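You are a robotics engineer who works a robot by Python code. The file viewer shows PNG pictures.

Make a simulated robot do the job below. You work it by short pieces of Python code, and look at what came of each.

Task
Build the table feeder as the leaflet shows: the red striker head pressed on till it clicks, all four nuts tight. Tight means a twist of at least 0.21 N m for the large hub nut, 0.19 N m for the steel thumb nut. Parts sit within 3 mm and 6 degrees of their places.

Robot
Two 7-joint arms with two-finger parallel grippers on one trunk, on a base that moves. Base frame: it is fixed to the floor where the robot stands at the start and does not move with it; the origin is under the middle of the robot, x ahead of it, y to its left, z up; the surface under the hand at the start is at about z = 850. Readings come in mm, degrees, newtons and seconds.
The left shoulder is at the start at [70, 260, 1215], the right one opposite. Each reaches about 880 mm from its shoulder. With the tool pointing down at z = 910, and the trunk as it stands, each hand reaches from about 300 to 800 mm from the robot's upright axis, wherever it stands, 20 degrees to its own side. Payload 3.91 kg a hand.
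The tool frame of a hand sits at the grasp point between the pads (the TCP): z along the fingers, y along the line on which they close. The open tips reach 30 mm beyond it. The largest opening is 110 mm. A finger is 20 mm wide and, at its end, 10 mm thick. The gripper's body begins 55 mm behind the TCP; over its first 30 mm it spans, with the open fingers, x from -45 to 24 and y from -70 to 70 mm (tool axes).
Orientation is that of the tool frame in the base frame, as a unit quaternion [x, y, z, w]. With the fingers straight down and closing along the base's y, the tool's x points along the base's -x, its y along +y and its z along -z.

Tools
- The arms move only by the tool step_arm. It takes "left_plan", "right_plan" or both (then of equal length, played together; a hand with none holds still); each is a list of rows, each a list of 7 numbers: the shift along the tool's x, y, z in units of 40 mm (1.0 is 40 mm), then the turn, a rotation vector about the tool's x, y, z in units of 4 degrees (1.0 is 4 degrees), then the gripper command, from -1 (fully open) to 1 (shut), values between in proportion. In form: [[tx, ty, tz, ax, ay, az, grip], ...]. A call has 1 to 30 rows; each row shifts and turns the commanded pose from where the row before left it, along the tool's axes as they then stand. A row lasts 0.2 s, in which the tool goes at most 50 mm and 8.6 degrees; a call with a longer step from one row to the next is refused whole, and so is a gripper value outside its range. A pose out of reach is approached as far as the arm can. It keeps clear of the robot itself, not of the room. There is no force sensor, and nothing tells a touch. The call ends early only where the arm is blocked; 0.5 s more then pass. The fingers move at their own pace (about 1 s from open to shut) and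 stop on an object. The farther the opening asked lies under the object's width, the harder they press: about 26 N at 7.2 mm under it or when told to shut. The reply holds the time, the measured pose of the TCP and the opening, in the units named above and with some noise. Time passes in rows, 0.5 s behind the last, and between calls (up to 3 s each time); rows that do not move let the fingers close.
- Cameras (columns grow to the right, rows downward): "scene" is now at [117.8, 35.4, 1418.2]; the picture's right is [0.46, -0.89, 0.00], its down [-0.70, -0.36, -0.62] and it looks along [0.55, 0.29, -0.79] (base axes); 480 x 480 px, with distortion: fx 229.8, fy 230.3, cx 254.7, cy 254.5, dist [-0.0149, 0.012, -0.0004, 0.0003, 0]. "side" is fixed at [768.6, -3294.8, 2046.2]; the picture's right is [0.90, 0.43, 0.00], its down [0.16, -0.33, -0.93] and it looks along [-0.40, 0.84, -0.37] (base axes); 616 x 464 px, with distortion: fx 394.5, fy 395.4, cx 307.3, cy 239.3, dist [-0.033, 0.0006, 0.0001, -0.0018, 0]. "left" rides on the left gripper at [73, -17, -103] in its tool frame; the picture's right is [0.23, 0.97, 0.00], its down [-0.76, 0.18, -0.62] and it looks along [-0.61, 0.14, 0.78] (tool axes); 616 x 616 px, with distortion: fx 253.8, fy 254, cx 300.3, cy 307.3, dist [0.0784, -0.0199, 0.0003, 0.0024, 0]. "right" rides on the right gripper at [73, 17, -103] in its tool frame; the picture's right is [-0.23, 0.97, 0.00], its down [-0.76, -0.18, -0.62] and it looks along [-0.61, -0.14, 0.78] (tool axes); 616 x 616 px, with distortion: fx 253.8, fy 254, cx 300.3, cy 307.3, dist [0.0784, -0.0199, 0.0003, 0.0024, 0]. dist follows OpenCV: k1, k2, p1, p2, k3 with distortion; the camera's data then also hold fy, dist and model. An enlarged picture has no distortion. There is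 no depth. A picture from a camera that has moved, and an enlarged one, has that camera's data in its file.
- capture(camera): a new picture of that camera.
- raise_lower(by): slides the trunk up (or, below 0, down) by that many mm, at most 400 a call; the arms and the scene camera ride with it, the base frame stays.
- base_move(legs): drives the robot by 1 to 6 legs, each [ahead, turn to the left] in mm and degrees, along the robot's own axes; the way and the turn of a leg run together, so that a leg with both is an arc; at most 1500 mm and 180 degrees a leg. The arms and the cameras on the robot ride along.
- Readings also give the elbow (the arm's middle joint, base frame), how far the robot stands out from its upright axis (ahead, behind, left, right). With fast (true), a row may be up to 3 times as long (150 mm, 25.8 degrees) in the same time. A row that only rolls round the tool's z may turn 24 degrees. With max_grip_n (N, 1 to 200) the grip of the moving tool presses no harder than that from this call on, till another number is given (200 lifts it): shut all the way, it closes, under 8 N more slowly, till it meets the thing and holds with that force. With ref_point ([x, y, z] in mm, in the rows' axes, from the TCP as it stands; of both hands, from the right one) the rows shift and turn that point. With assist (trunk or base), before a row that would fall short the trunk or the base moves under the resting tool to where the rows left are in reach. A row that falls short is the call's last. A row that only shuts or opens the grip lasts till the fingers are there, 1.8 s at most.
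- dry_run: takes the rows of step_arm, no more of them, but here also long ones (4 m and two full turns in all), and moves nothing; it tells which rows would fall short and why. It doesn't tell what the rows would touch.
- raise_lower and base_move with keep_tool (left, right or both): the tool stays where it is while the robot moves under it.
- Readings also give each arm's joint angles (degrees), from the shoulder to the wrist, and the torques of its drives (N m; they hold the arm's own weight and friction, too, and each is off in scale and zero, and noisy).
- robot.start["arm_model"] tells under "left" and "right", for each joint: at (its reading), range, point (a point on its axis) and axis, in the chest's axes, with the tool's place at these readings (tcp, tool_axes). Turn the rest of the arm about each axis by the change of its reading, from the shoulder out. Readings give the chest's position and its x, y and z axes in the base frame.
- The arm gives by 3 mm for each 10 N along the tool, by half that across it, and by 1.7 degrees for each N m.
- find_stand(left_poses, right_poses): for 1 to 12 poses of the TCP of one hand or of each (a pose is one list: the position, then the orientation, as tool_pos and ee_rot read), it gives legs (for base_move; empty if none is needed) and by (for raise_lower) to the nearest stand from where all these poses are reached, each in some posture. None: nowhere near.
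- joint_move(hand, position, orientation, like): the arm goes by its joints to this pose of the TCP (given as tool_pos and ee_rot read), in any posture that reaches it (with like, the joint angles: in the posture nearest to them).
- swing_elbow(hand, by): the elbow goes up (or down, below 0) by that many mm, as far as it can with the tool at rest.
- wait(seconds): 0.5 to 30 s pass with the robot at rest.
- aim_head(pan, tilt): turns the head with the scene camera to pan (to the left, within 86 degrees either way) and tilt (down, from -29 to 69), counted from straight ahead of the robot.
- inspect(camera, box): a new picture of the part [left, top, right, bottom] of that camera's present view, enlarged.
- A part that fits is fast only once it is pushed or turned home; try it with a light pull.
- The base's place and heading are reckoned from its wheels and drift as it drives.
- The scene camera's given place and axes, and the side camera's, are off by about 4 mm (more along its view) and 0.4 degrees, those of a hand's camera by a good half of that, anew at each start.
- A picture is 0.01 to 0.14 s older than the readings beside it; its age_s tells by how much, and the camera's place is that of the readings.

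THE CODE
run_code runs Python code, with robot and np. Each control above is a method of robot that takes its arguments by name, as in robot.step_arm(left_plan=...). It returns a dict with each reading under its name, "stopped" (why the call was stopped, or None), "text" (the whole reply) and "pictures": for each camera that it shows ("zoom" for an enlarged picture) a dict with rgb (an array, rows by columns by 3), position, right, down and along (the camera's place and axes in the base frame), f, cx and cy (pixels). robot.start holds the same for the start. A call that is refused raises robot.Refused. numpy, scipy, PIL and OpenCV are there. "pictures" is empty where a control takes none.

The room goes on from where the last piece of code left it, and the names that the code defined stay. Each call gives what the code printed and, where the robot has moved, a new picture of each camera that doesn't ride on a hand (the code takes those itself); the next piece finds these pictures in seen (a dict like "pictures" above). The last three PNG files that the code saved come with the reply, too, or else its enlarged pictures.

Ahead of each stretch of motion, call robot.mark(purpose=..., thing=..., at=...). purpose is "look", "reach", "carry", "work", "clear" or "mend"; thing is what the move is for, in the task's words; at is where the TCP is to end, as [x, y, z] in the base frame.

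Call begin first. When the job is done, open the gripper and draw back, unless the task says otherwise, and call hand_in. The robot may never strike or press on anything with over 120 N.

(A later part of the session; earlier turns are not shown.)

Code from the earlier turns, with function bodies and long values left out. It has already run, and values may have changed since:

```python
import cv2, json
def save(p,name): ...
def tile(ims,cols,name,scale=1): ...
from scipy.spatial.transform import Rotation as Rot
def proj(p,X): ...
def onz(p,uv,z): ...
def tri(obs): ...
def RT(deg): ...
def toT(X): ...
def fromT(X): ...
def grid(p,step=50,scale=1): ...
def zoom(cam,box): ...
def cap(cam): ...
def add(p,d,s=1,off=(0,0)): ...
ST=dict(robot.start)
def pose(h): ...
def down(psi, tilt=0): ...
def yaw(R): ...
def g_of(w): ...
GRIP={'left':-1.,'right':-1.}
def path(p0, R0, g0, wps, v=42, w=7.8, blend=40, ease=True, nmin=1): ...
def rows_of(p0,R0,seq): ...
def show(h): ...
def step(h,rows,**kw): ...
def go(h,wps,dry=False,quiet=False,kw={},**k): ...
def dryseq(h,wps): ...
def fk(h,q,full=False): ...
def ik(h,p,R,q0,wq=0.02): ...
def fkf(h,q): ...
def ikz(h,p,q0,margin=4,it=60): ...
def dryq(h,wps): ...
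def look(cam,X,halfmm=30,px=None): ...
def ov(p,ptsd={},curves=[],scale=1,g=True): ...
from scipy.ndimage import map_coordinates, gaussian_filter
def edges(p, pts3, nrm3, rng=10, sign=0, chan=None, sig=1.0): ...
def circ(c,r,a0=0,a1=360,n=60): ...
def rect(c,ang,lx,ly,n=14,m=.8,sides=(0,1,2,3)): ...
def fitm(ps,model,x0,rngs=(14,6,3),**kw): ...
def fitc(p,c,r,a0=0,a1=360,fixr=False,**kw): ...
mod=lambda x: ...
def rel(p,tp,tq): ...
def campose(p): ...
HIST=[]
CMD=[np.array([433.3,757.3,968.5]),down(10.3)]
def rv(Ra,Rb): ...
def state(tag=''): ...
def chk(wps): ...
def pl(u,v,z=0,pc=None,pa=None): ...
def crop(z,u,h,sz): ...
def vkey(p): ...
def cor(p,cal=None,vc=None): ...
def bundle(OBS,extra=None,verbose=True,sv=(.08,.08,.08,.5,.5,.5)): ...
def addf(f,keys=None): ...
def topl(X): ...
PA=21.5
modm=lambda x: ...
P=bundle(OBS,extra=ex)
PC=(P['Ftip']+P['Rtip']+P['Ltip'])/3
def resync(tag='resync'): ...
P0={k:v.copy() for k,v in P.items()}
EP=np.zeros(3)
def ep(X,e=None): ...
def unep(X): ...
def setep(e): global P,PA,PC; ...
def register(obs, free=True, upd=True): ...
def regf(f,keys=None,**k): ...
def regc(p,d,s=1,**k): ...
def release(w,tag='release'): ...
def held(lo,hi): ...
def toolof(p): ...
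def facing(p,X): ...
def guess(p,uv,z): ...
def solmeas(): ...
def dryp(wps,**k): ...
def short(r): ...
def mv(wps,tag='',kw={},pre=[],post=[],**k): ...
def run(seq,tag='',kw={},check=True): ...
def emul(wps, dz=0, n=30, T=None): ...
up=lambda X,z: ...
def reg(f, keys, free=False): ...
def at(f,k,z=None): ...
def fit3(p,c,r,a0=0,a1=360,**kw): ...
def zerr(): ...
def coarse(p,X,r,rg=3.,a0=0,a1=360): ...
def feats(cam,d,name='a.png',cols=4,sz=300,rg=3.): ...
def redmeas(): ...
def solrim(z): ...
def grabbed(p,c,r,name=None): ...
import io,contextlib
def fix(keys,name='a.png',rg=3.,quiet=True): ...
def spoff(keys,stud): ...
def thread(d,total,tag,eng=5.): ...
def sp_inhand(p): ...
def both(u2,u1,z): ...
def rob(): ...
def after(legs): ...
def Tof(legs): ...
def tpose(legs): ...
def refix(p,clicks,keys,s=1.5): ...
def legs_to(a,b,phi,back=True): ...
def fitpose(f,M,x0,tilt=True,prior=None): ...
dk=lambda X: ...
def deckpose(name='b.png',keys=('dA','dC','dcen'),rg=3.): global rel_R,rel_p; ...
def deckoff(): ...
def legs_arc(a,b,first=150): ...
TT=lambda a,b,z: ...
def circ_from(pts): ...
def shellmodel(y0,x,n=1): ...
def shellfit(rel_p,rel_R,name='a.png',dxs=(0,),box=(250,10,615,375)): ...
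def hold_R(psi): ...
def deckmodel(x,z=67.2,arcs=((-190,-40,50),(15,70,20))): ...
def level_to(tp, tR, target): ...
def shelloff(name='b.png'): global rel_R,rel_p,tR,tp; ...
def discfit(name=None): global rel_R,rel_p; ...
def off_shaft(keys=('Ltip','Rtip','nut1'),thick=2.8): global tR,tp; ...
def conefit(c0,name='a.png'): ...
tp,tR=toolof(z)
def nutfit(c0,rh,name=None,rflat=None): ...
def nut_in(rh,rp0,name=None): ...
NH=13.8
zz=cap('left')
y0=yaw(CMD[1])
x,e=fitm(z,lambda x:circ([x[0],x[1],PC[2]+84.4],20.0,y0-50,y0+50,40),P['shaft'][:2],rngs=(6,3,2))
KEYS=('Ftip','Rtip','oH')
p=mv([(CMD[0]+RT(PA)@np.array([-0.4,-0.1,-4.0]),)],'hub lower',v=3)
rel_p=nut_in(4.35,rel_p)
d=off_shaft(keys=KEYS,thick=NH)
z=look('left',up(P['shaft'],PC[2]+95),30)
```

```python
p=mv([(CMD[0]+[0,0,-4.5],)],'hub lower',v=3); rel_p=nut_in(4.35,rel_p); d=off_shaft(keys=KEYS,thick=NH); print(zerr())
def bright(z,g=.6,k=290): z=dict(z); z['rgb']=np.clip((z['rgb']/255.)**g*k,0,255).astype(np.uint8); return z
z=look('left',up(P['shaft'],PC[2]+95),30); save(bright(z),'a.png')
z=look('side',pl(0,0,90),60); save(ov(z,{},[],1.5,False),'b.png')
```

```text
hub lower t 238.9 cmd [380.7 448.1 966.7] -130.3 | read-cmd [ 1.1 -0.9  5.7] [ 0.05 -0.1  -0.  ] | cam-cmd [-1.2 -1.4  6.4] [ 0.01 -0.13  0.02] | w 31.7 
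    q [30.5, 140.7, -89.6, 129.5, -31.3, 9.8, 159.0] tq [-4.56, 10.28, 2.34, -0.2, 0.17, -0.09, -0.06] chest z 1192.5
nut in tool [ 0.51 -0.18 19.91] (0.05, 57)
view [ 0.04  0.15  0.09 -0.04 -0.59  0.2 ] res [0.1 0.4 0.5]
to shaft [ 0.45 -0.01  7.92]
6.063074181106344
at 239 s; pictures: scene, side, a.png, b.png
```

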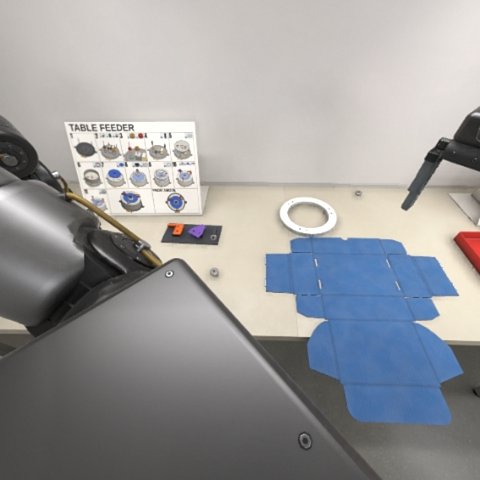

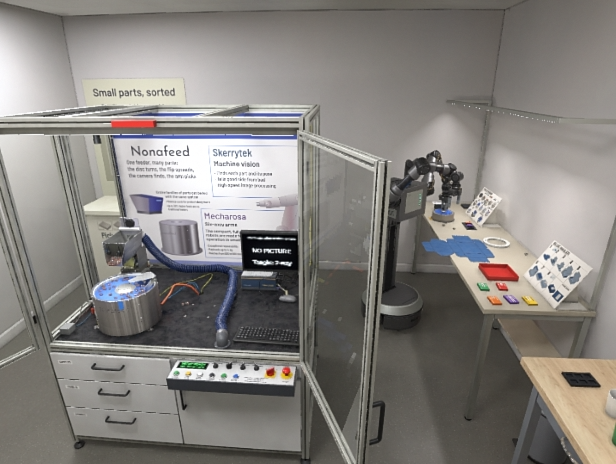

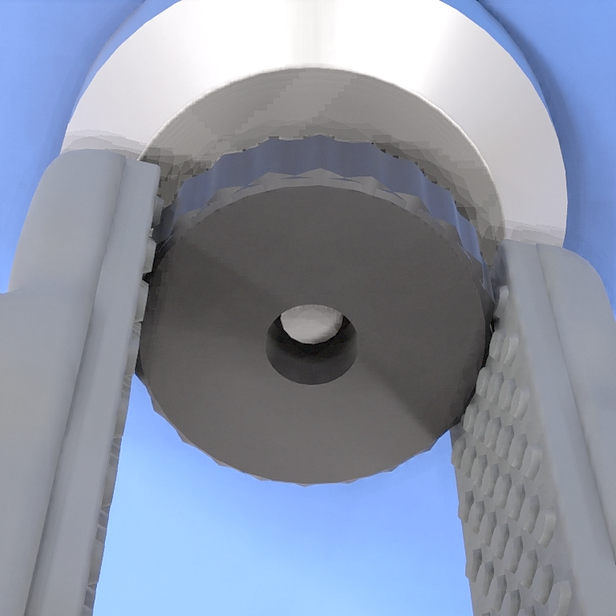

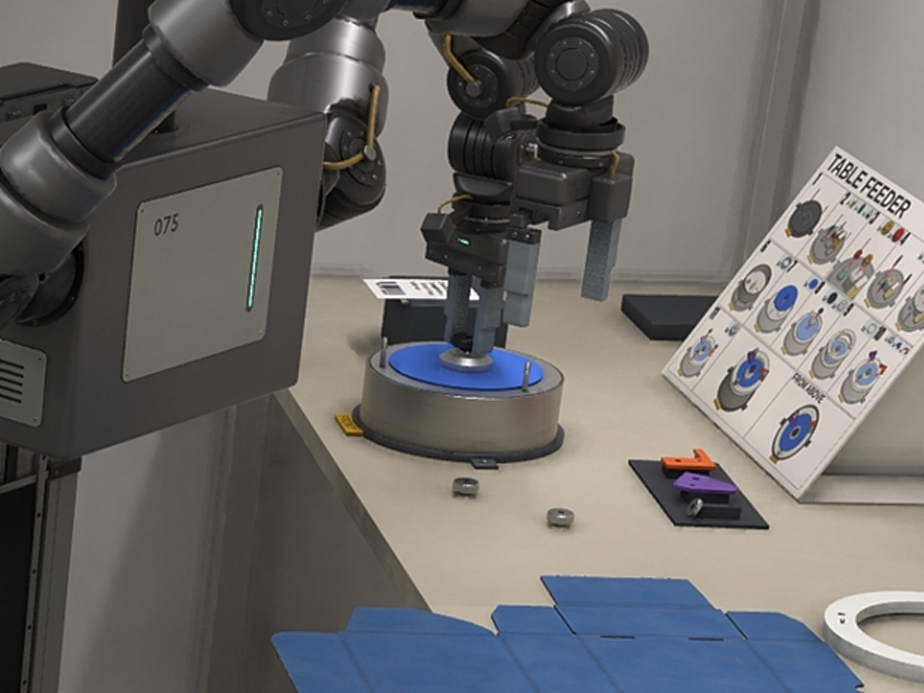

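```python
def roll(deg,tag='roll',step_=23.5,first=None,g=None,kw={},pre=[],post=[]):
    # clockwise from above for deg>0; pure rolls about the tool's z, eased at both ends
    g=GRIP['left'] if g is None else g
    seq=[(CMD[0],CMD[1],x) for x in pre]; p_,R_=CMD[0].copy(),CMD[1]; s=np.sign(deg); left=abs(deg)
    if first is not None:
        a=min(8,left); p_=p_+first; R_=R_*Rot.from_rotvec([0,0,np.radians(s*a)]); left-=a; seq.append((p_,R_,g))
    if left>0:
        n=int(np.ceil(left/step_+(.5 if left>step_ else 0))); w=np.ones(n)
        if n>=3: w[-1]=.5
        w=w/w.sum()*left
        for a in w: R_=R_*Rot.from_rotvec([0,0,np.radians(s*a)]); seq.append((p_,R_,g))
    seq+=[(p_,R_,x) for x in post]
    rows=rows_of(CMD[0],CMD[1],seq)
    rows=[[0. if abs(x)<1e-7 else x for x in r[:6]]+[r[6]] for r in rows]
    t=robot.dry_run(left_plan=rows)['text']; assert 'every row' in t,t
    r=step('left',rows,**kw)
    if r['stopped'] or short(r): print(r['stopped'],[r[k] for k in short(r)]); resync(); raise RuntimeError('stopped')
    CMD[0],CMD[1]=p_,R_
    return state(tag)
def visible(keys):
    p=cap('left'); pc=cor(p); tp,tR=toolof(p); out=[]
    for k in keys:
        u,v=proj(pc,P[k])[0]
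        if 25<u<591 and 25<v<300+(u-80)*.13 and not(195<u<410 and v>225): out.append(k)
    return out
def nutz(stud='shaft',rh=4.35,extra=('nut1','nut2','oH','pH')):
    global rel_p,tp,tR
    keys=visible([k for k in ('Ftip','Ltip','Rtip')+tuple(extra) if k!=stud]); print(keys)
    f,(tp,tR)=fix(keys,rg=3,name=None); rel_p=nut_in(rh,rel_p); top=tp+tR.apply(rel_p)
    print('nut top',np.round(topl(top),2),'to stud',np.round((P[stud]-top)@RT(PA),2)); return top
robot.mark(purpose='work',thing='hub nut',at=[float(x) for x in CMD[0]])
p=roll(322,'stroke1',first=np.array([0,0,1.5]))
top=nutz(); print(zerr())
z=look('left',up(P['shaft'],PC[2]+95),30); tile([p,bright(z)],2,'a.png')
```

```text
stroke1 t 242.2 cmd [380.7 448.1 968.2] -92.3 | read-cmd [-1.  -0.1  4. ] [0.   0.16 0.36] | cam-cmd [-1.1 -1.9  4.1] [-0.    0.14  0.37] | w 31.5 
    q [24.1, 140.6, -90.9, 129.5, -24.1, 10.0, -162.3] tq [-3.75, 13.0, 2.93, -2.2, 0.41, -0.3, -0.16] chest z 1193.1
['Ftip', 'Rtip']
Ftip [298.75 414.59 950.67] d [-0.45  1.02] r 1.98 (0.24, 50) score 1.45
Rtip [445.86 391.17 950.67] d [-0.74 -0.88] r 1.98 (0.21, 60) score 3.02

view [-0.   -0.    0.01  0.6   0.82  0.29] res [0.]
nut in tool [ 0.66 -0.2  19.66] (0.2, 52)
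nut top [  1.47   0.51 102.29] to stud [-0.75 -0.29 -5.46]
4.079689142201005
at 242 s; pictures: scene, side, a.png
```

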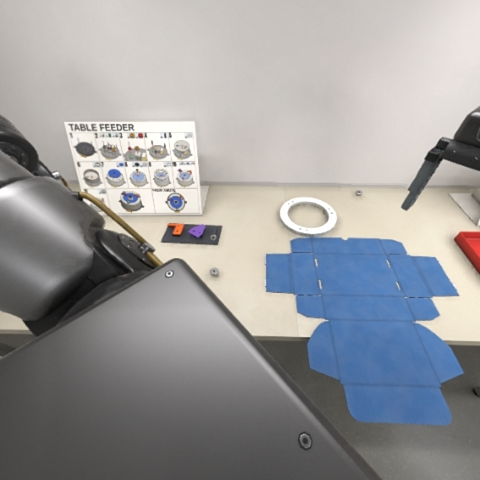

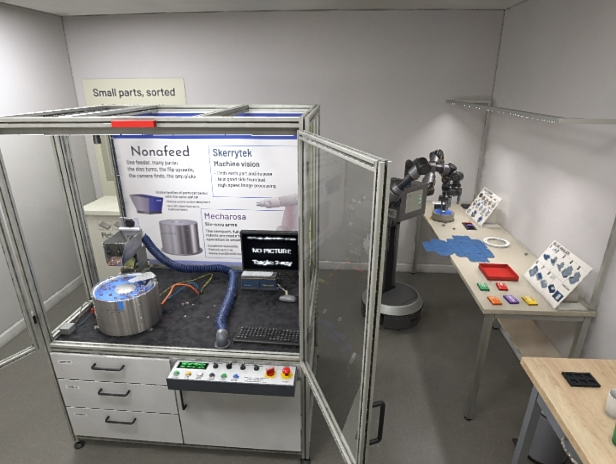

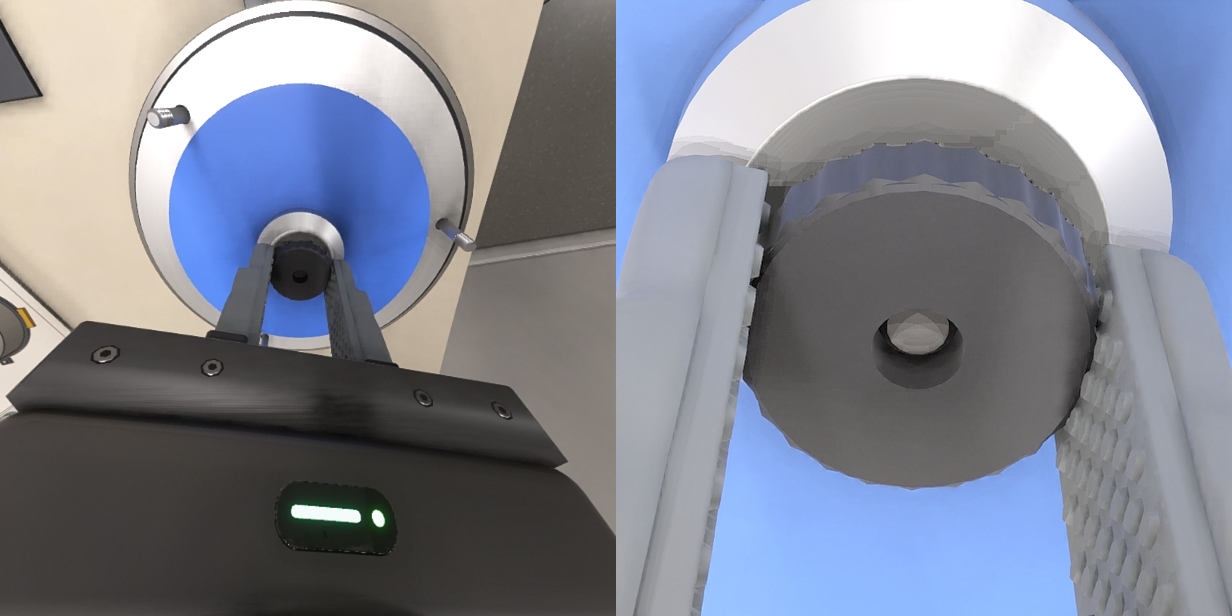

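```python
def tipdepth(rh,rt,d0,name=None):
    # depth of the stud's tip below the nut's top, from the tip's near edge seen in the hole
    p=cap('left'); tp,tR=toolof(p); top=tp+tR.apply(rel_p); z=bright(look('left',top,10)); y0=yaw(tR)
    top,_=fit3(z,top,rh,rngs=(4,2))
    best=None
    for dd in (d0-.8,d0,d0+.8):
        x,e=fitm(z,lambda x:circ([top[0],top[1],top[2]-x[0]],rt,y0+120,y0+240,30),[dd],rngs=(5,3),sign=-1,chan=[1,1,1])
        if best is None or e[1]>best[1][1]: best=(x,e)
    x,e=best; print('tip depth',np.round(x,2),e)
    if name: save(ov(crop(z,proj(cor(z),top)[0],120,600),{},[circ(top,rh)[0],circ(top-[0,0,x[0]],rt)[0]],1,False),name)
    return x[0]
td=tipdepth(4.35,2.98,4.8,'b.png')
def rewind(deg,wopen,lo,hi,shift=None):
    release(wopen,'open'); roll(-deg,'back',first=shift); mv([],'close',post=[1.0]); held(lo,hi)
rewind(324,42,30,36)
rel_p=nut_in(4.35,rel_p+[0,0,-1.5])
p=roll(324,'stroke2')
rel_p=nut_in(4.35,rel_p); td=tipdepth(4.35,2.98,td-1.1,'a.png'); print(zerr())
```

```text
tip depth [4.03] (0.24, 30)
open t 243.0 cmd [380.7 448.1 968.2] -92.3 | read-cmd [ 0.6 -0.7  1.5] [-0.08  0.08  0.2 ] | cam-cmd [-0.5 -1.9  1.1] [-0.12  0.08  0.32] | w 41.8 
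    q [24.2, 140.4, -91.1, 129.6, -24.0, 9.7, -162.3] tq [-3.81, 15.33, 2.59, -1.35, -0.16, -0.12, -0.09] chest z 1193.0
back t 246.4 cmd [380.7 448.1 968.2] -128.3 | read-cmd [-1.1 -0.5  1. ] [0.   0.   0.41] | cam-cmd [-2.  -2.5  3. ] [-0.    0.09  0.36] | w 41.8 
    q [30.7, 140.6, -89.8, 129.7, -31.3, 9.5, 161.4] tq [-4.51, 14.55, 3.0, -1.44, -0.11, 0.08, -0.14] chest z 1193.1
close t 247.0 cmd [380.7 448.1 968.2] -128.3 | read-cmd [-0.7 -0.6  0.5] [0.16 0.2  0.36] | cam-cmd [-1.5 -2.5  2.5] [-0.    0.13  0.31] | w 32.1 
    q [30.6, 140.5, -89.7, 129.6, -31.3, 9.4, 161.4] tq [-4.56, 13.32, 3.6, -1.19, 0.09, 0.11, -0.06] chest z 1193.1
nut in tool [ 0.8  -0.15 18.22] (0.03, 51)
stroke2 t 250.5 cmd [380.7 448.1 968.2] -92.3 | read-cmd [-1.1  0.1  0.1] [-0.32  0.01  0.2 ] | cam-cmd [-2.2 -1.3  1.6] [-0.34  0.12  0.12] | w 32.1 
    q [24.5, 140.3, -91.4, 129.4, -24.0, 10.0, -162.7] tq [-3.24, 16.34, 3.79, -2.19, 0.29, -0.18, -0.06] chest z 1193.1
nut in tool [ 0.83 -0.14 18.21] (0.18, 47)
tip depth [2.93] (0.17, 30)
0.8599078421258355
at 251 s; pictures: scene, side, b.png, a.png
```

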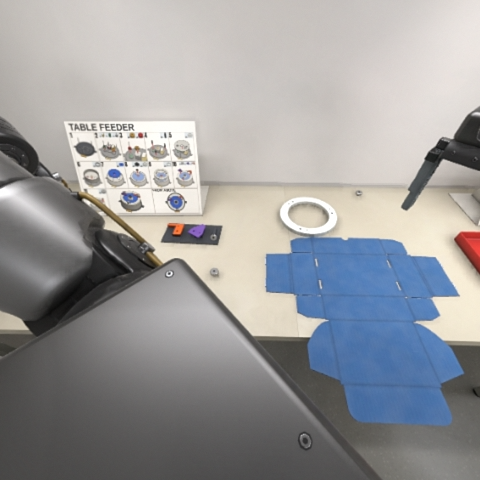

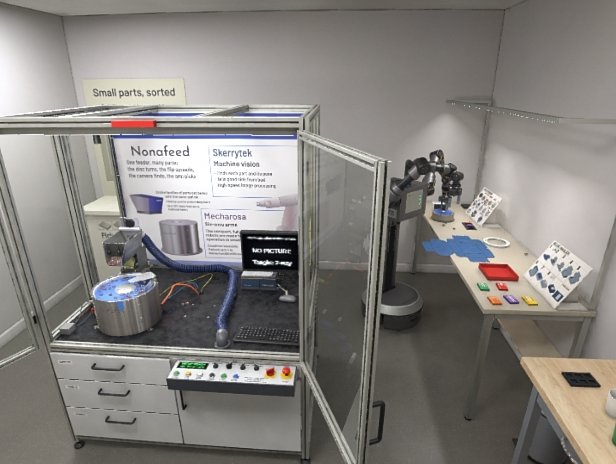

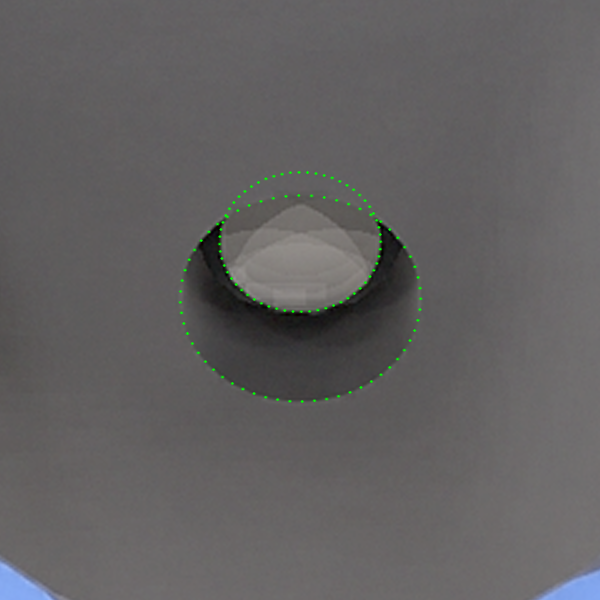

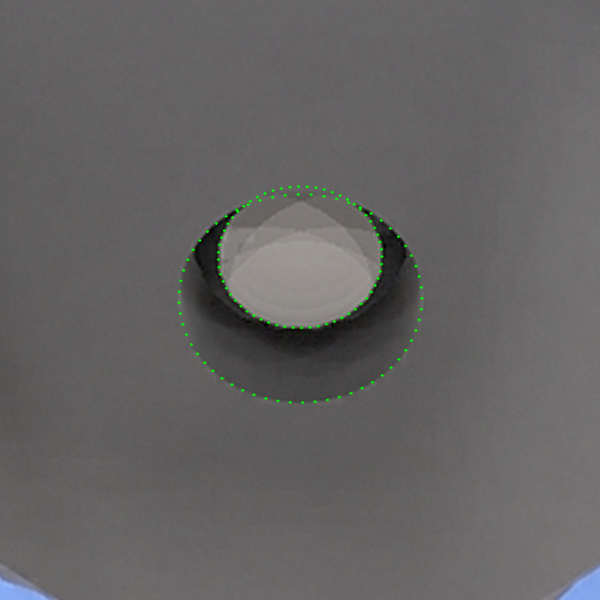

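```python
def tq7(n=1): return ST['left_joint torques'][6]
rewind(324,42,30,36)
p=roll(235,'stroke3a')
rel_p=nut_in(4.35,rel_p+[0,0,0.5]); td=tipdepth(4.35,2.98,td-.8,'a.png'); print(zerr())
```

```text
open t 251.3 cmd [380.7 448.1 968.2] -92.3 | read-cmd [0.3 1.4 0.3] [-0.48  0.17  0.2 ] | cam-cmd [0.3 1.  3.2] [-0.4   0.28  0.12] | w 42.5 
    q [24.3, 140.3, -91.1, 129.1, -24.1, 10.4, -162.6] tq [-3.22, 15.78, 2.42, -1.3, 0.0, -0.04, -0.06] chest z 1193.1
back t 254.7 cmd [380.7 448.1 968.2] -128.3 | read-cmd [-0.3 -1.9  0.2] [-0.16 -0.2   0.41] | cam-cmd [-1.5 -1.6  2.2] [-0.19 -0.06  0.44] | w 42.5 
    q [31.2, 140.6, -89.8, 129.6, -31.6, 9.5, 161.4] tq [-4.52, 13.37, 3.92, -1.33, -0.09, 0.18, -0.04] chest z 1193.1
close t 255.8 cmd [380.7 448.1 968.2] -128.3 | read-cmd [-0.6  0.3  1.6] [-0.36 -0.05  0.26] | cam-cmd [-0.6 -0.5  2.3] [-0.27 -0.07  0.43] | w 31.9 
    q [31.1, 140.5, -89.8, 129.4, -31.6, 9.9, 161.2] tq [-5.18, 13.62, 3.81, -0.98, 0.1, -0.05, 0.0] chest z 1193.1
stroke3a t 258.4 cmd [380.7 448.1 968.2] -3.3 | read-cmd [-1.4 -0.8  1. ] [-0.21  0.58 -0.02] | cam-cmd [-1.  -1.6  1.8] [-0.05  0.61 -0.06] | w 31.9 
    q [25.9, 140.2, -90.4, 129.4, -26.6, 9.9, -73.6] tq [-3.36, 14.23, 3.97, -2.72, 0.38, -0.29, -0.07] chest z 1193.1
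nut in tool [ 1.79 -0.23 19.02] (0.32, 55)
tip depth [2.08] (0.14, 30)
1.4190698724102049
at 258 s; pictures: scene, side, a.png
```

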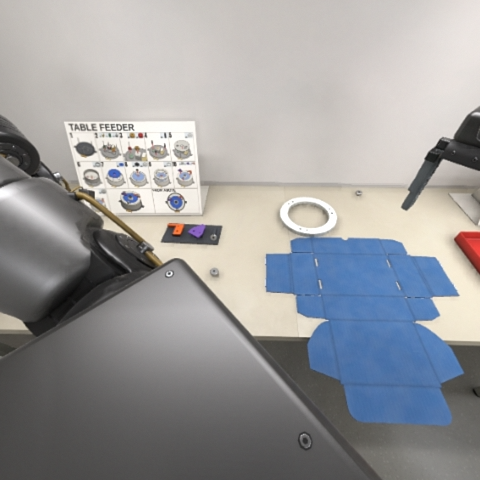

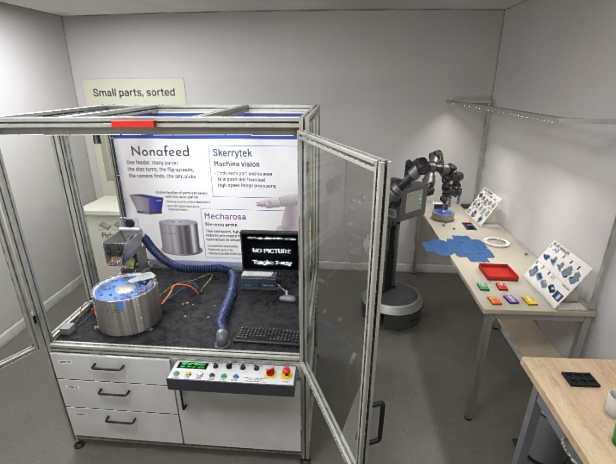

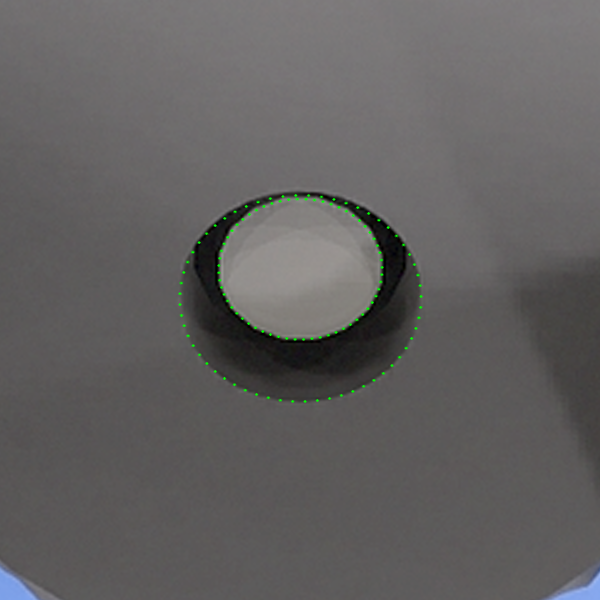

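```python
p=roll(88,'stroke3b')
rel_p=nut_in(4.35,rel_p); td=tipdepth(4.35,2.98,td-.3,'a.png'); print(zerr())
top=nutz()
z=look('left',up(P['shaft'],PC[2]+95),30); tile([p,bright(z)],2,'b.png')
```

```text
stroke3b t 260.2 cmd [380.7 448.1 968.2] -91.3 | read-cmd [-1.1 -0.5  0.5] [-0.24  0.08  0.01] | cam-cmd [-0.2 -0.5  1.8] [-0.41  0.14  0.03] | w 31.9 
    q [24.6, 140.4, -91.1, 129.5, -24.3, 9.9, -161.7] tq [-3.91, 16.27, 3.49, -1.95, 0.09, -0.16, -0.04] chest z 1193.1
nut in tool [ 1.62 -0.18 19.35] (0.26, 59)
tip depth [1.76] (0.19, 30)
1.1743905460134556
['Ftip', 'Rtip']
Ftip [299.46 414.97 950.67] d [0.25 1.4 ] r 1.98 (0.16, 40) score 1.07
Rtip [447.31 393.13 950.67] d [0.72 1.08] r 1.98 (0.22, 60) score 3.02

view [ 0.    0.   -0.02 -0.57 -1.01 -0.3 ] res [0.]
nut in tool [ 1.64 -0.19 19.32] (0.23, 57)
nut top [ 0.69 -0.83 99.74] to stud [ 0.03  1.05 -2.91]
at 260 s; pictures: scene, side, a.png, b.png
```

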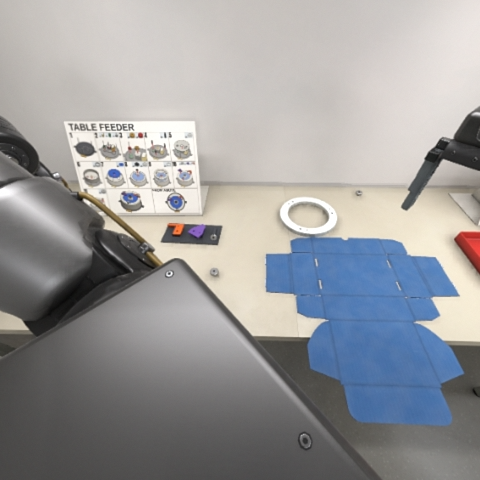

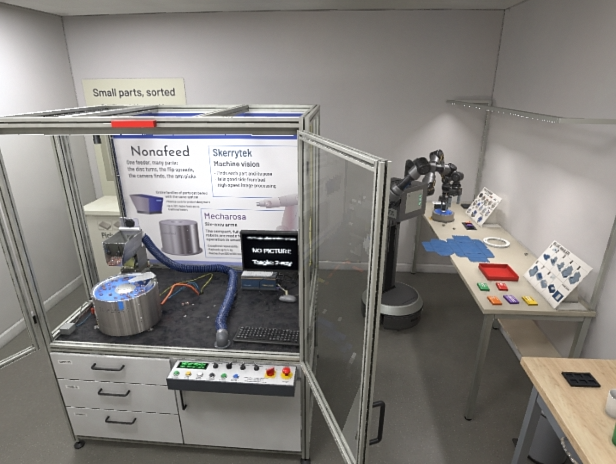

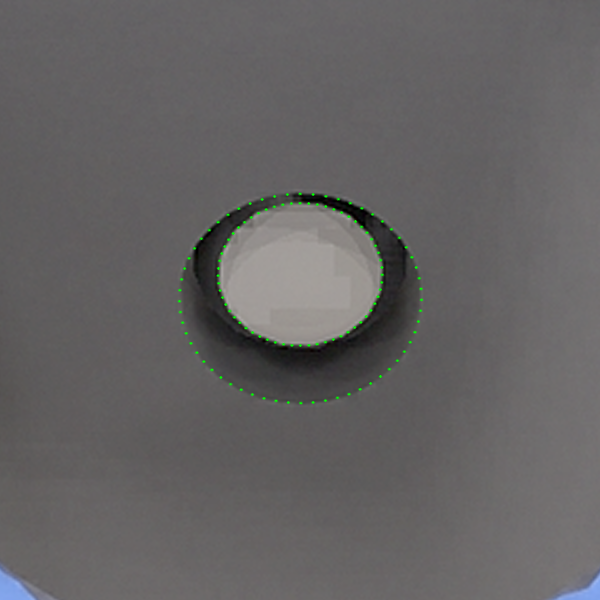

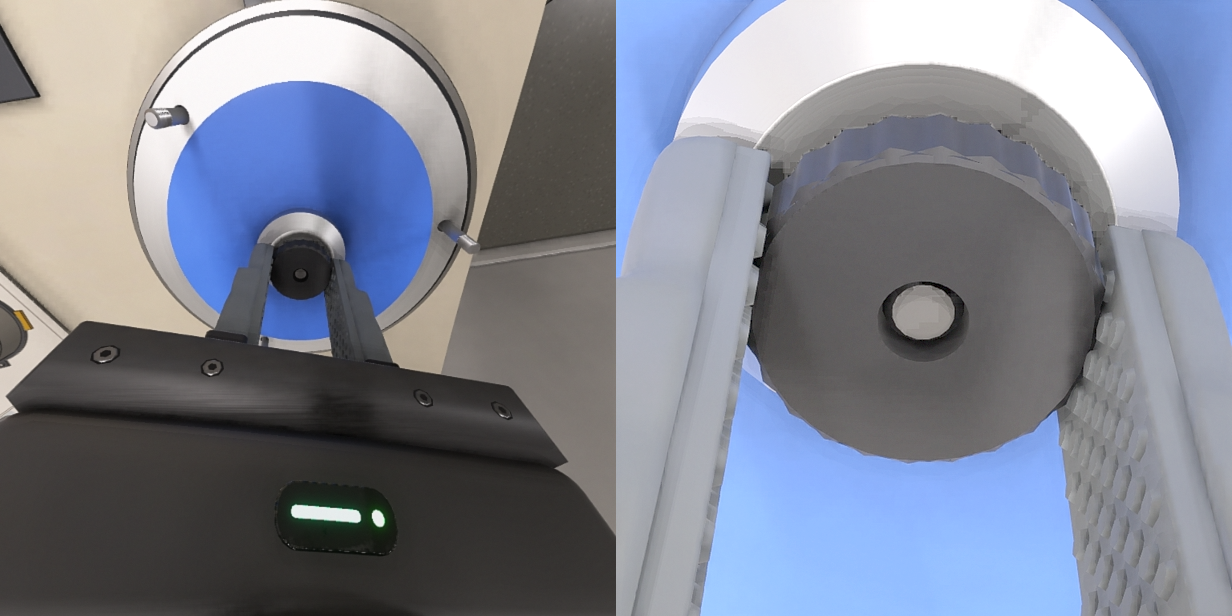

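```python
sh=np.array([np.cos(np.radians(-115)),np.sin(np.radians(-115)),-.7])
rewind(324,42,30,36,shift=sh)
rel_p=nut_in(4.35,rel_p+[-1,0,0]); td=tipdepth(4.35,2.98,td)
def j7err(): h=HIST[-1]; return (rv(h['cam'][1],h['cmd'][1])[2]+rv(h['read'][1],h['cmd'][1])[2])/2
def tighten(steps,rh,rt,lim=-0.3):
    global rel_p,td
    for a in steps:
        b=io.StringIO()
        with contextlib.redirect_stdout(b): roll(a,'tighten'); rel_p=nut_in(rh,rel_p); td=tipdepth(rh,rt,td-.1)
        print('turn',a,'j7',ST['left_joint angles'][6],'tq7',tq7(),'lag %.2f'%j7err(),'depth %.2f'%td,'w',ST['left_width'],'in tool',np.round(rel_p,2))
        if tq7()<lim: return True
    return False
tighten([47,47,47,47,47],4.35,2.98,lim=-0.25)
z=look('left',up(P['shaft'],PC[2]+95),30); tile([cap('left'),bright(z)],2,'b.png')
```

```text
open t 261.7 cmd [380.7 448.1 968.2] -91.3 | read-cmd [-0.9 -0.6  0.7] [-0.24  0.08  0.01] | cam-cmd [ 0.  -0.6  2. ] [-0.42  0.16  0.06] | w 41.8 
    q [24.5, 140.3, -91.1, 129.5, -24.3, 10.0, -161.6] tq [-3.67, 14.63, 2.73, -1.08, 0.01, 0.06, -0.09] chest z 1193.1
back t 265.0 cmd [380.3 447.2 967.5] -127.3 | read-cmd [-1.  -0.8  1.2] [0.15 0.2  0.28] | cam-cmd [-0.4 -1.9  2.3] [0.08 0.15 0.23] | w 41.8 
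    q [30.3, 140.4, -89.7, 130.0, -31.1, 9.1, 162.6] tq [-4.49, 14.6, 3.37, -1.15, -0.14, -0.01, -0.05] chest z 1193.1
close t 265.9 cmd [380.3 447.2 967.5] -127.3 | read-cmd [-1.  -0.7  1.1] [0.05 0.15 0.28] | cam-cmd [-0.5 -1.7  2.3] [0.06 0.19 0.27] | w 31.3 
    q [30.3, 140.4, -89.7, 129.9, -31.1, 9.1, 162.6] tq [-3.99, 14.15, 3.35, -0.69, 0.44, 0.34, -0.23] chest z 1193.1
nut in tool [ 0.07 -0.16 19.48] (0.12, 59)
tip depth [1.76] (0.13, 30)
turn 47 j7 115.3 tq7 -0.1 lag 0.11 depth 1.62 w 31.3 in tool [-0.1  -0.12 19.77]
turn 47 j7 68.2 tq7 -0.15 lag 0.05 depth 1.45 w 31.3 in tool [-0.04 -0.16 19.63]
turn 47 j7 21.6 tq7 -0.31 lag 0.45 depth 1.32 w 31.3 in tool [ 0.13 -0.19 19.38]
at 269 s; pictures: scene, side, b.png
```

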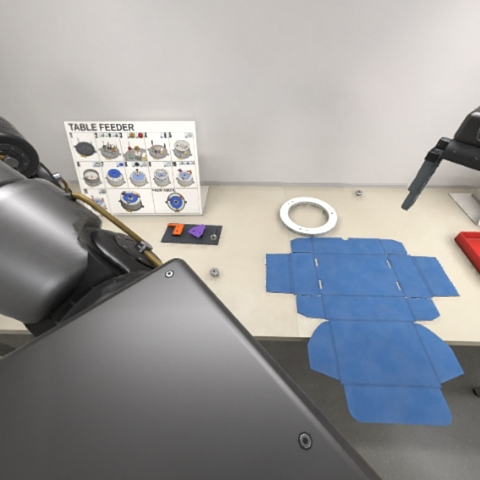

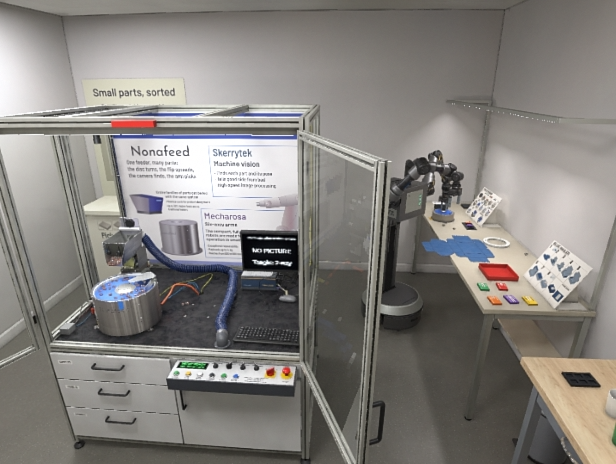

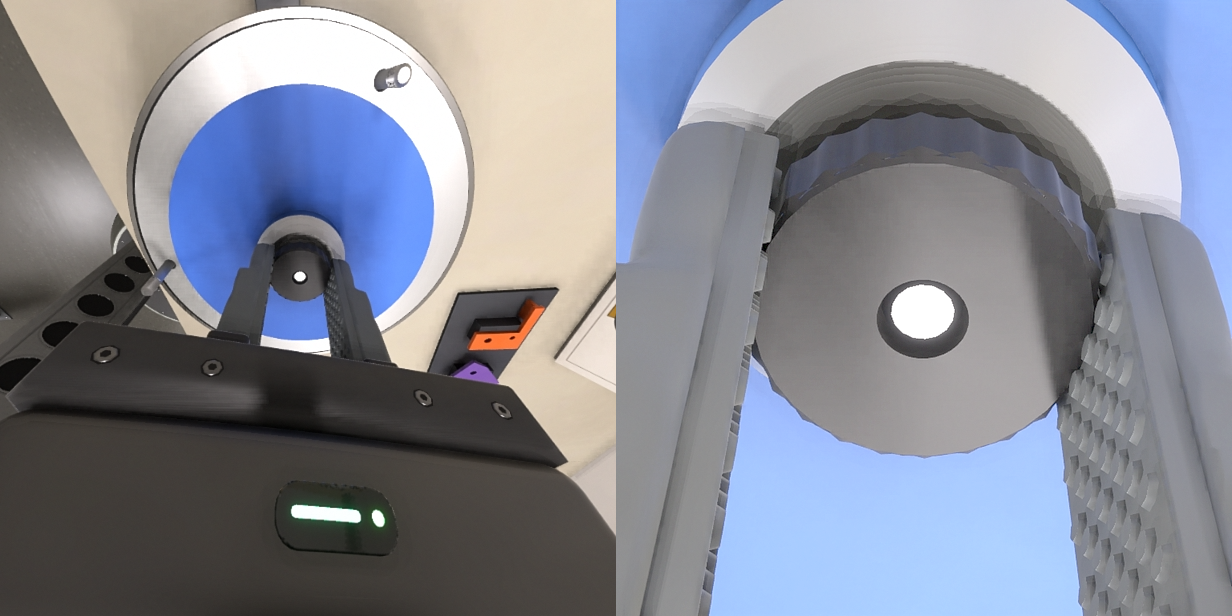

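```python
r=robot.capture(camera='left'); print([k for k in r if k not in('pictures','text')]); print(r.get('left_joint torques'))
base7=[h['tq'][6] for h in HIST if h['tag'] not in('tighten',)]; print(len(base7),np.mean(base7),np.std(base7))
def phase(N,r0,r1,dz=1.0,a0=110,a1=250,name=None):
    # angular place of the knurl's teeth in the tool frame, from the far silhouette
    p=cap('left'); tp,tR=toolof(p); top=tp+tR.apply(rel_p); z=look('left',top,r1+4); pc=cor(z)
    A=np.radians(np.arange(a0,a1,.25)); Rr=np.linspace(r0,r1,40)
    X=tp+tR.apply((np.array(rel_p)+[0,0,dz]+np.stack([Rr[None]*np.cos(A)[:,None],Rr[None]*np.sin(A)[:,None],0*Rr[None]*A[:,None]],-1)).reshape(-1,3))
    uv=proj(pc,X).reshape(len(A),len(Rr),2); im=np.stack([map_coordinates(z['rgb'][...,c].astype(float),[uv[...,1],uv[...,0]],order=1) for c in range(3)],-1)
    if name: save(cv2.resize(np.clip(im,0,255).astype(np.uint8).transpose(1,0,2),None,fx=2,fy=4),name)
    g=np.linalg.norm(np.gradient(gaussian_filter(im,(1,1,0)),axis=1),axis=2); e=Rr[g.argmax(1)]; e=e-np.polyval(np.polyfit(A,e,2),A)
    amp={n:(e*np.exp(1j*n*A)).mean() for n in ([N] if N else range(16,40))}
    n=max(amp,key=lambda k:abs(amp[k])); return n,round(float(np.degrees(np.angle(amp[n]))/n),2),round(float(abs(amp[n])),3)
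print(phase(None,15,19,name='a.png'))
```

```text
['stopped', 'taken']
None
133 -0.08142857142857145 0.046114321118768495
(24, 1.0, 0.078)
at 269 s; pictures: a.png
```

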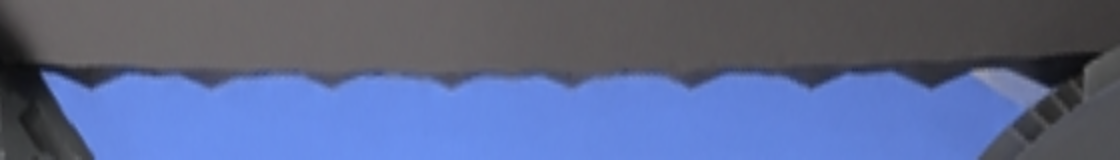

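```python
def tqavg(n=2):
    v=[tq7()]
    for _ in range(n): ST.update(robot.wait(seconds=.5)); v.append(tq7())
    return np.round(-(np.mean(v)+0.081),3),v
for i in range(5):
    tighten([10],4.35,2.98); ph=phase(24,15,19); print('   phase',ph)
    if tq7()<-0.45: break
print(tqavg())
```

```text
turn 10 j7 12.3 tq7 -0.58 lag 1.07 depth 1.32 w 31.3 in tool [ 0.04 -0.18 19.51]
   phase (24, 1.72, 0.062)
(np.float64(0.426), [-0.58, -0.45, -0.49])
at 271 s; pictures: scene, side, 1578_zoom.png, 1581_zoom.png, 1584_zoom.png
```

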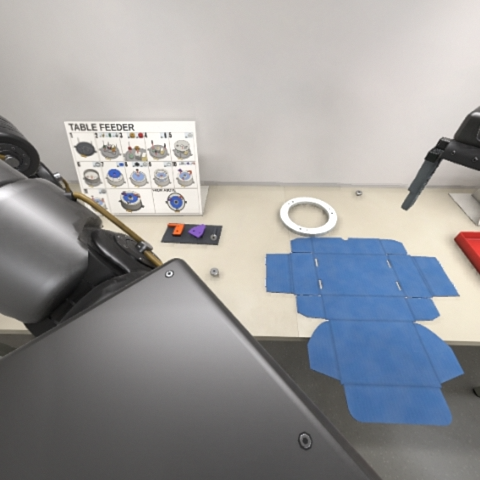

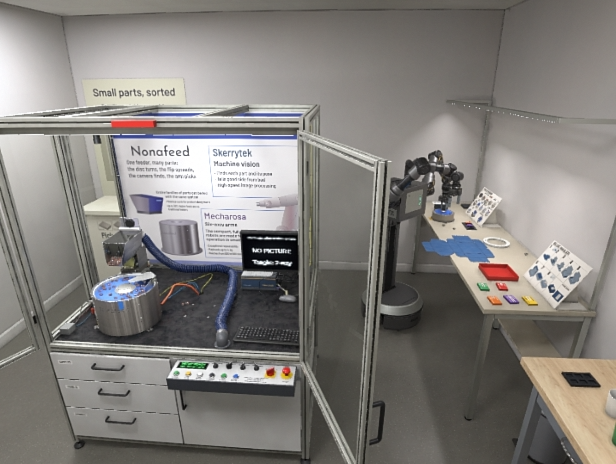

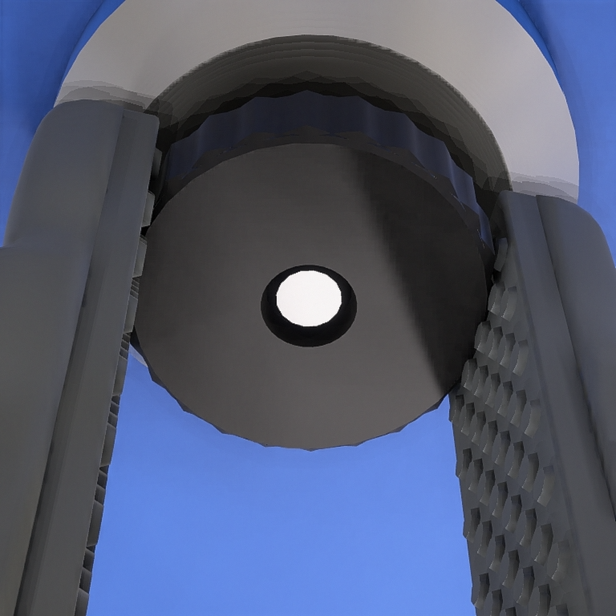

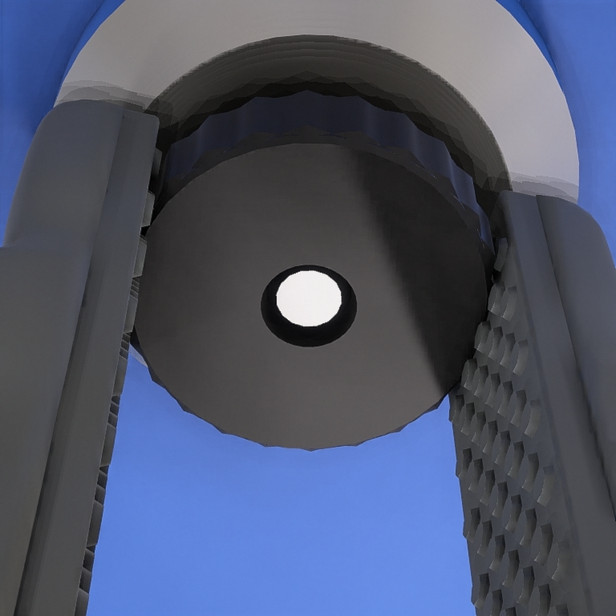

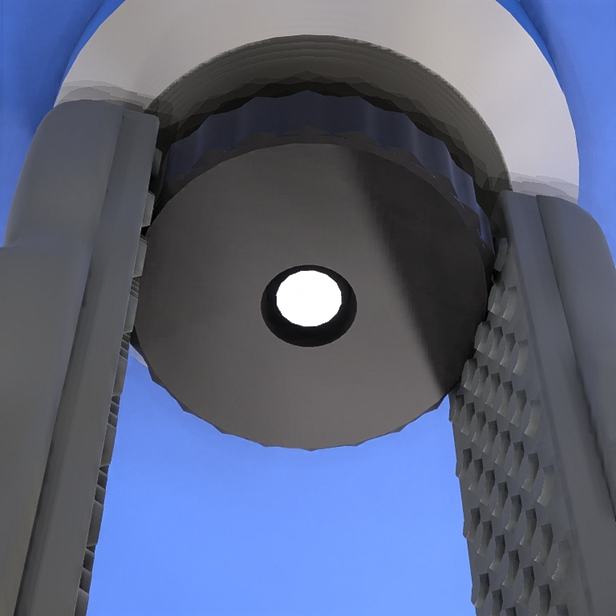

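```python
robot.mark(purpose='clear',thing='hub nut',at=[float(x) for x in CMD[0]])
release(46); print(tq7())
rel_p=nut_in(4.35,rel_p); td=tipdepth(4.35,2.98,td)
Rc=TT(812,-333,864); z=look('scene',Rc,125); save(ov(z,{'c':Rc},[circ(Rc,100)[0]],2),'a.png'); Zr=z
for az in (100,120,145,170):
  g=Rc+86.5*np.array([np.cos(np.radians(PA+az)),np.sin(np.radians(PA+az)),0]); Rg=down(PA+az-90)
  for tu in (0,-10,-20):
    T=Tof([[0,tu]])
    print(az,tu,emul([(up(CMD[0],1000),),T(TT(680,0,1000),down(PA+60)),T(up(g,990),Rg),T(up(g,885),Rg)]))
```

```text
release t 272.8 cmd [380.3 447.2 967.5] 81.7 | read-cmd [ 1.  -1.4  2.1] [-0.37  0.43  0.12] | cam-cmd [ 0.2 -1.   2.3] [-0.26  0.31  0.25] | w 45.8 
    q [27.4, 140.3, -90.1, 129.6, -28.0, 9.8, 11.7] tq [-4.72, 14.08, 3.04, -1.56, -0.11, 0.03, -0.08] chest z 1193.1
-0.08
nut in tool [ 0.45 -1.95 20.4 ] (0.01, 60)
tip depth [1.29] (0.13, 30)
100 0 [3](row 25: joint 1, 2 at its end (1 is at the shoulder); short by 6.0 mm and 0.0 d
100 -10 ok
100 -20 ok
120 0 [3](row 26: joint 1, 2 at its end (1 is at the shoulder); short by 28.0 mm and 0.0 
120 -10 ok
120 -20 ok
145 0 [3](row 25: joint 1, 2 at its end (1 is at the shoulder); short by 12.0 mm and 0.0 
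145 -10 ok
145 -20 ok
170 0 [2, 3](row 24: joint 1, 2 at its end (1 is at the shoulder); short by 12.0 mm and 1.0 
170 -10 ok
170 -20 ok
at 273 s; pictures: scene, side, a.png
```

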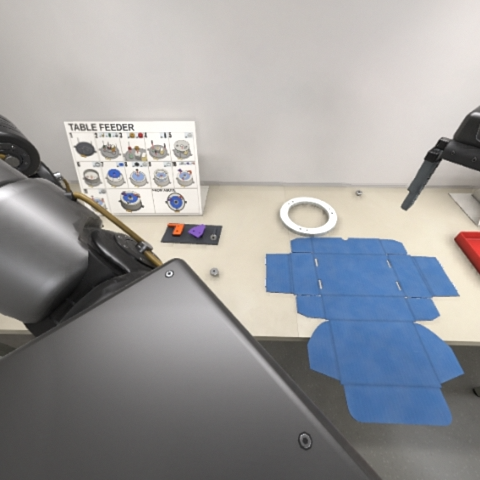

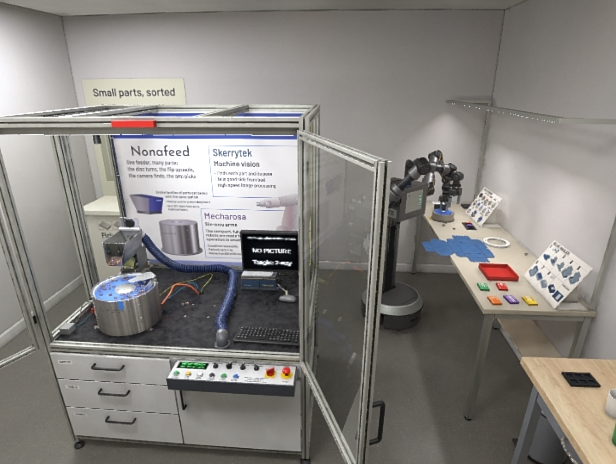

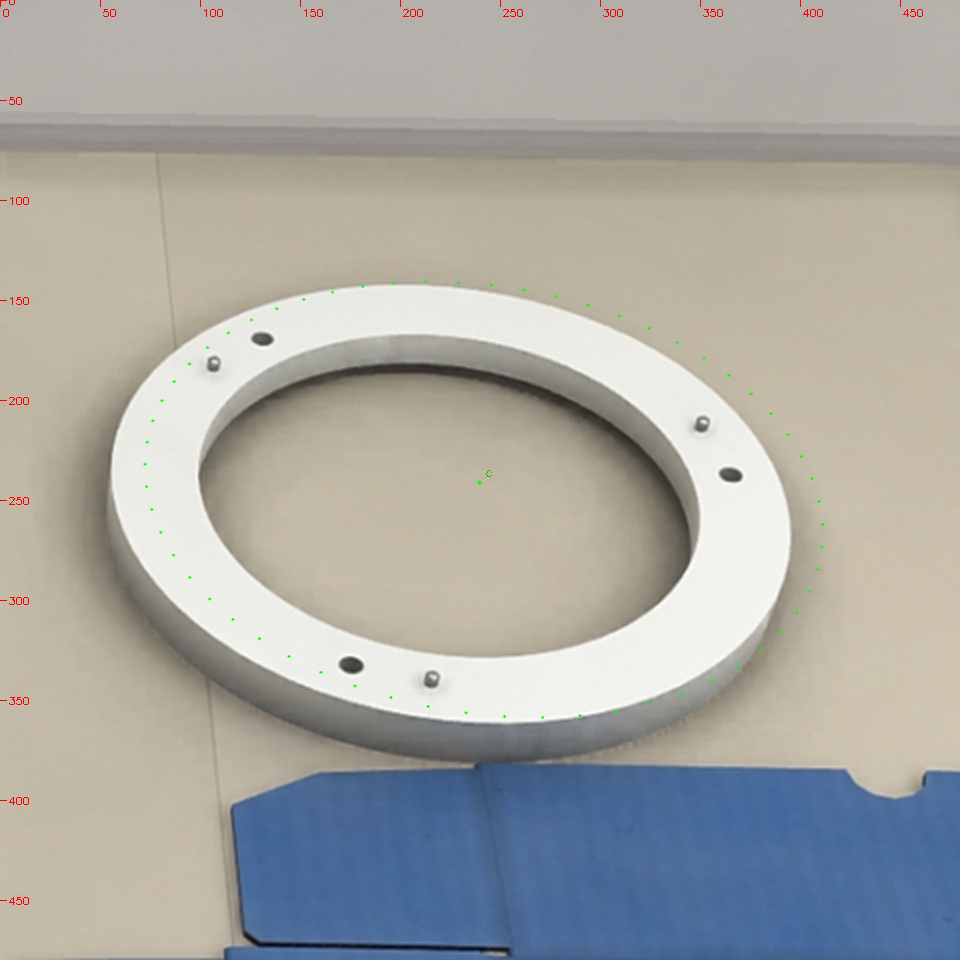

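```python
Hs=onz(cor(Zr),np.array([(262,339),(731,475),(351,665)])/2,866); Ps_=onz(cor(Zr),np.array([(214,368),(702,428),(432,683)])/2,866)
Rc=Hs.mean(0); print(toT(unep(Rc)),np.linalg.norm(Hs-Rc,axis=1),np.linalg.norm(Ps_-Rc,axis=1))
azs=lambda X,c:np.round((np.degrees(np.arctan2((X-c)[...,1],(X-c)[...,0]))-PA)%360,1)
print(azs(Hs,Rc),azs(Ps_,Rc))
for az in (95,105,115,125):
  g=Rc+86.5*np.array([np.cos(np.radians(PA+az)),np.sin(np.radians(PA+az)),0]); Rg=down(PA+az-90)
  for dz in (0,-20,-40):
    print(az,dz,emul([(up(CMD[0],1000),),(TT(680,0,1000),down(PA+60)),(up(g,990),Rg),(up(g,886),Rg)],dz))
```

```text
[ 807.071 -322.506  866.   ] [85.895 85.984 85.823] [85.655 86.224 85.699]
[ 34.9 274.8 154.8] [ 49.7 289.8 170.1]
95 0 [3](row 27: joint 1, 2 at its end (1 is at the shoulder); short by 24.0 mm and 0.0 
95 -20 [3](row 25: joint 1, 2 at its end (1 is at the shoulder); short by 5.0 mm and 0.0 d
95 -40 ok
105 0 [3](row 28: joint 1, 2 at its end (1 is at the shoulder); short by 15.0 mm and 0.0 
105 -20 ok
105 -40 ok
115 0 [3](row 28: joint 1, 2 at its end (1 is at the shoulder); short by 10.0 mm and 0.0 
115 -20 ok
115 -40 ok
125 0 [3](row 28: joint 1, 2 at its end (1 is at the shoulder); short by 10.0 mm and 0.0 
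125 -20 ok
125 -40 ok
at 273 s; pictures: scene, side
```

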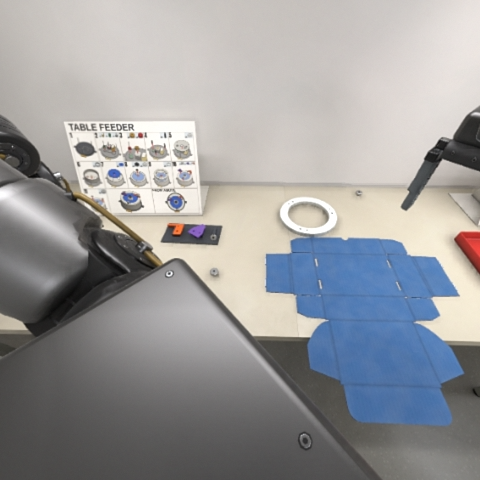

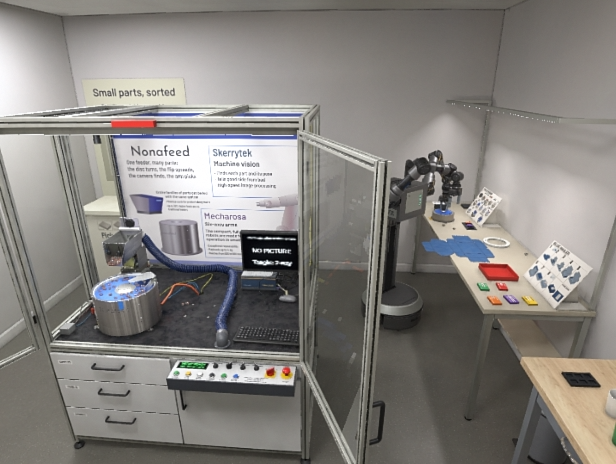

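```python
AZ=111
ua=lambda az:np.array([np.cos(np.radians(PA+az)),np.sin(np.radians(PA+az)),0])
g=Rc+86.5*ua(AZ); Rg=down(PA+AZ-90); gp=pl(0,0,0)+86.5*ua(AZ+25.2); Rp=down(PA+AZ+25.2-90)
way=[(up(CMD[0],1000),),(TT(680,0,1000),down(PA+40)),(up(g,990),Rg),(up(g,886),Rg),(up(g,1000),Rg),(TT(660,30,1005),down(PA+35)),(up(gp,1005),Rp),(up(gp,950),Rp)]
for dz in (-30,-40): print(dz,emul(way,dz))
robot.mark(purpose='reach',thing='white ring',at=[float(x) for x in up(g,887)])
p=mv([(up(CMD[0],998),),(TT(680,0,1000),down(PA+40)),(up(g,965),Rg,g_of(46))],'over ring',blend=30)
ST.update(robot.raise_lower(by=-32)); p=resync('trunk down')
save(ov(p,{str(i):h for i,h in enumerate(Hs)},[circ(Rc,100)[0]],1.5),'a.png')
```

```text
-30 [6, 7](row 22: joint 2, 5 at its end (1 is at the shoulder); short by 54.0 mm and 2.0 
-40 [6, 7](row 22: joint 2, 5 at its end (1 is at the shoulder); short by 58.0 mm and 2.0 
over ring t 276.9 cmd [804.6  62.5 965. ] 42.7 | read-cmd [1.5 1.5 2.3] [-0.02  0.36  0.01] | cam-cmd [0.4 0.  2.7] [-0.02  0.22  0.13] | w 45.8 
    q [-59.2, 146.7, 26.4, 79.7, -48.7, 32.8, 21.7] tq [23.62, 4.41, 4.1, -3.7, -0.02, -0.05, -0.09] chest z 1192.5
robot [84.2, -90.5, -24.8] T [  45. -115.] stop None
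trunk down t 278.1 cmd [805.7  63.5 935.1] 42.8 | read-cmd [0.3 0.2 1.6] [ 0.08  0.07 -0.07] | cam-cmd [-0.3 -0.2  0.2] [-0.08 -0.07  0.07] | w 45.8 
    q [-59.0, 146.7, 26.4, 79.6, -48.8, 32.9, 21.6] tq [21.87, 4.75, 4.65, -3.74, 0.03, -0.04, -0.03] chest z 1161.2
at 278 s; pictures: scene, side, a.png
```

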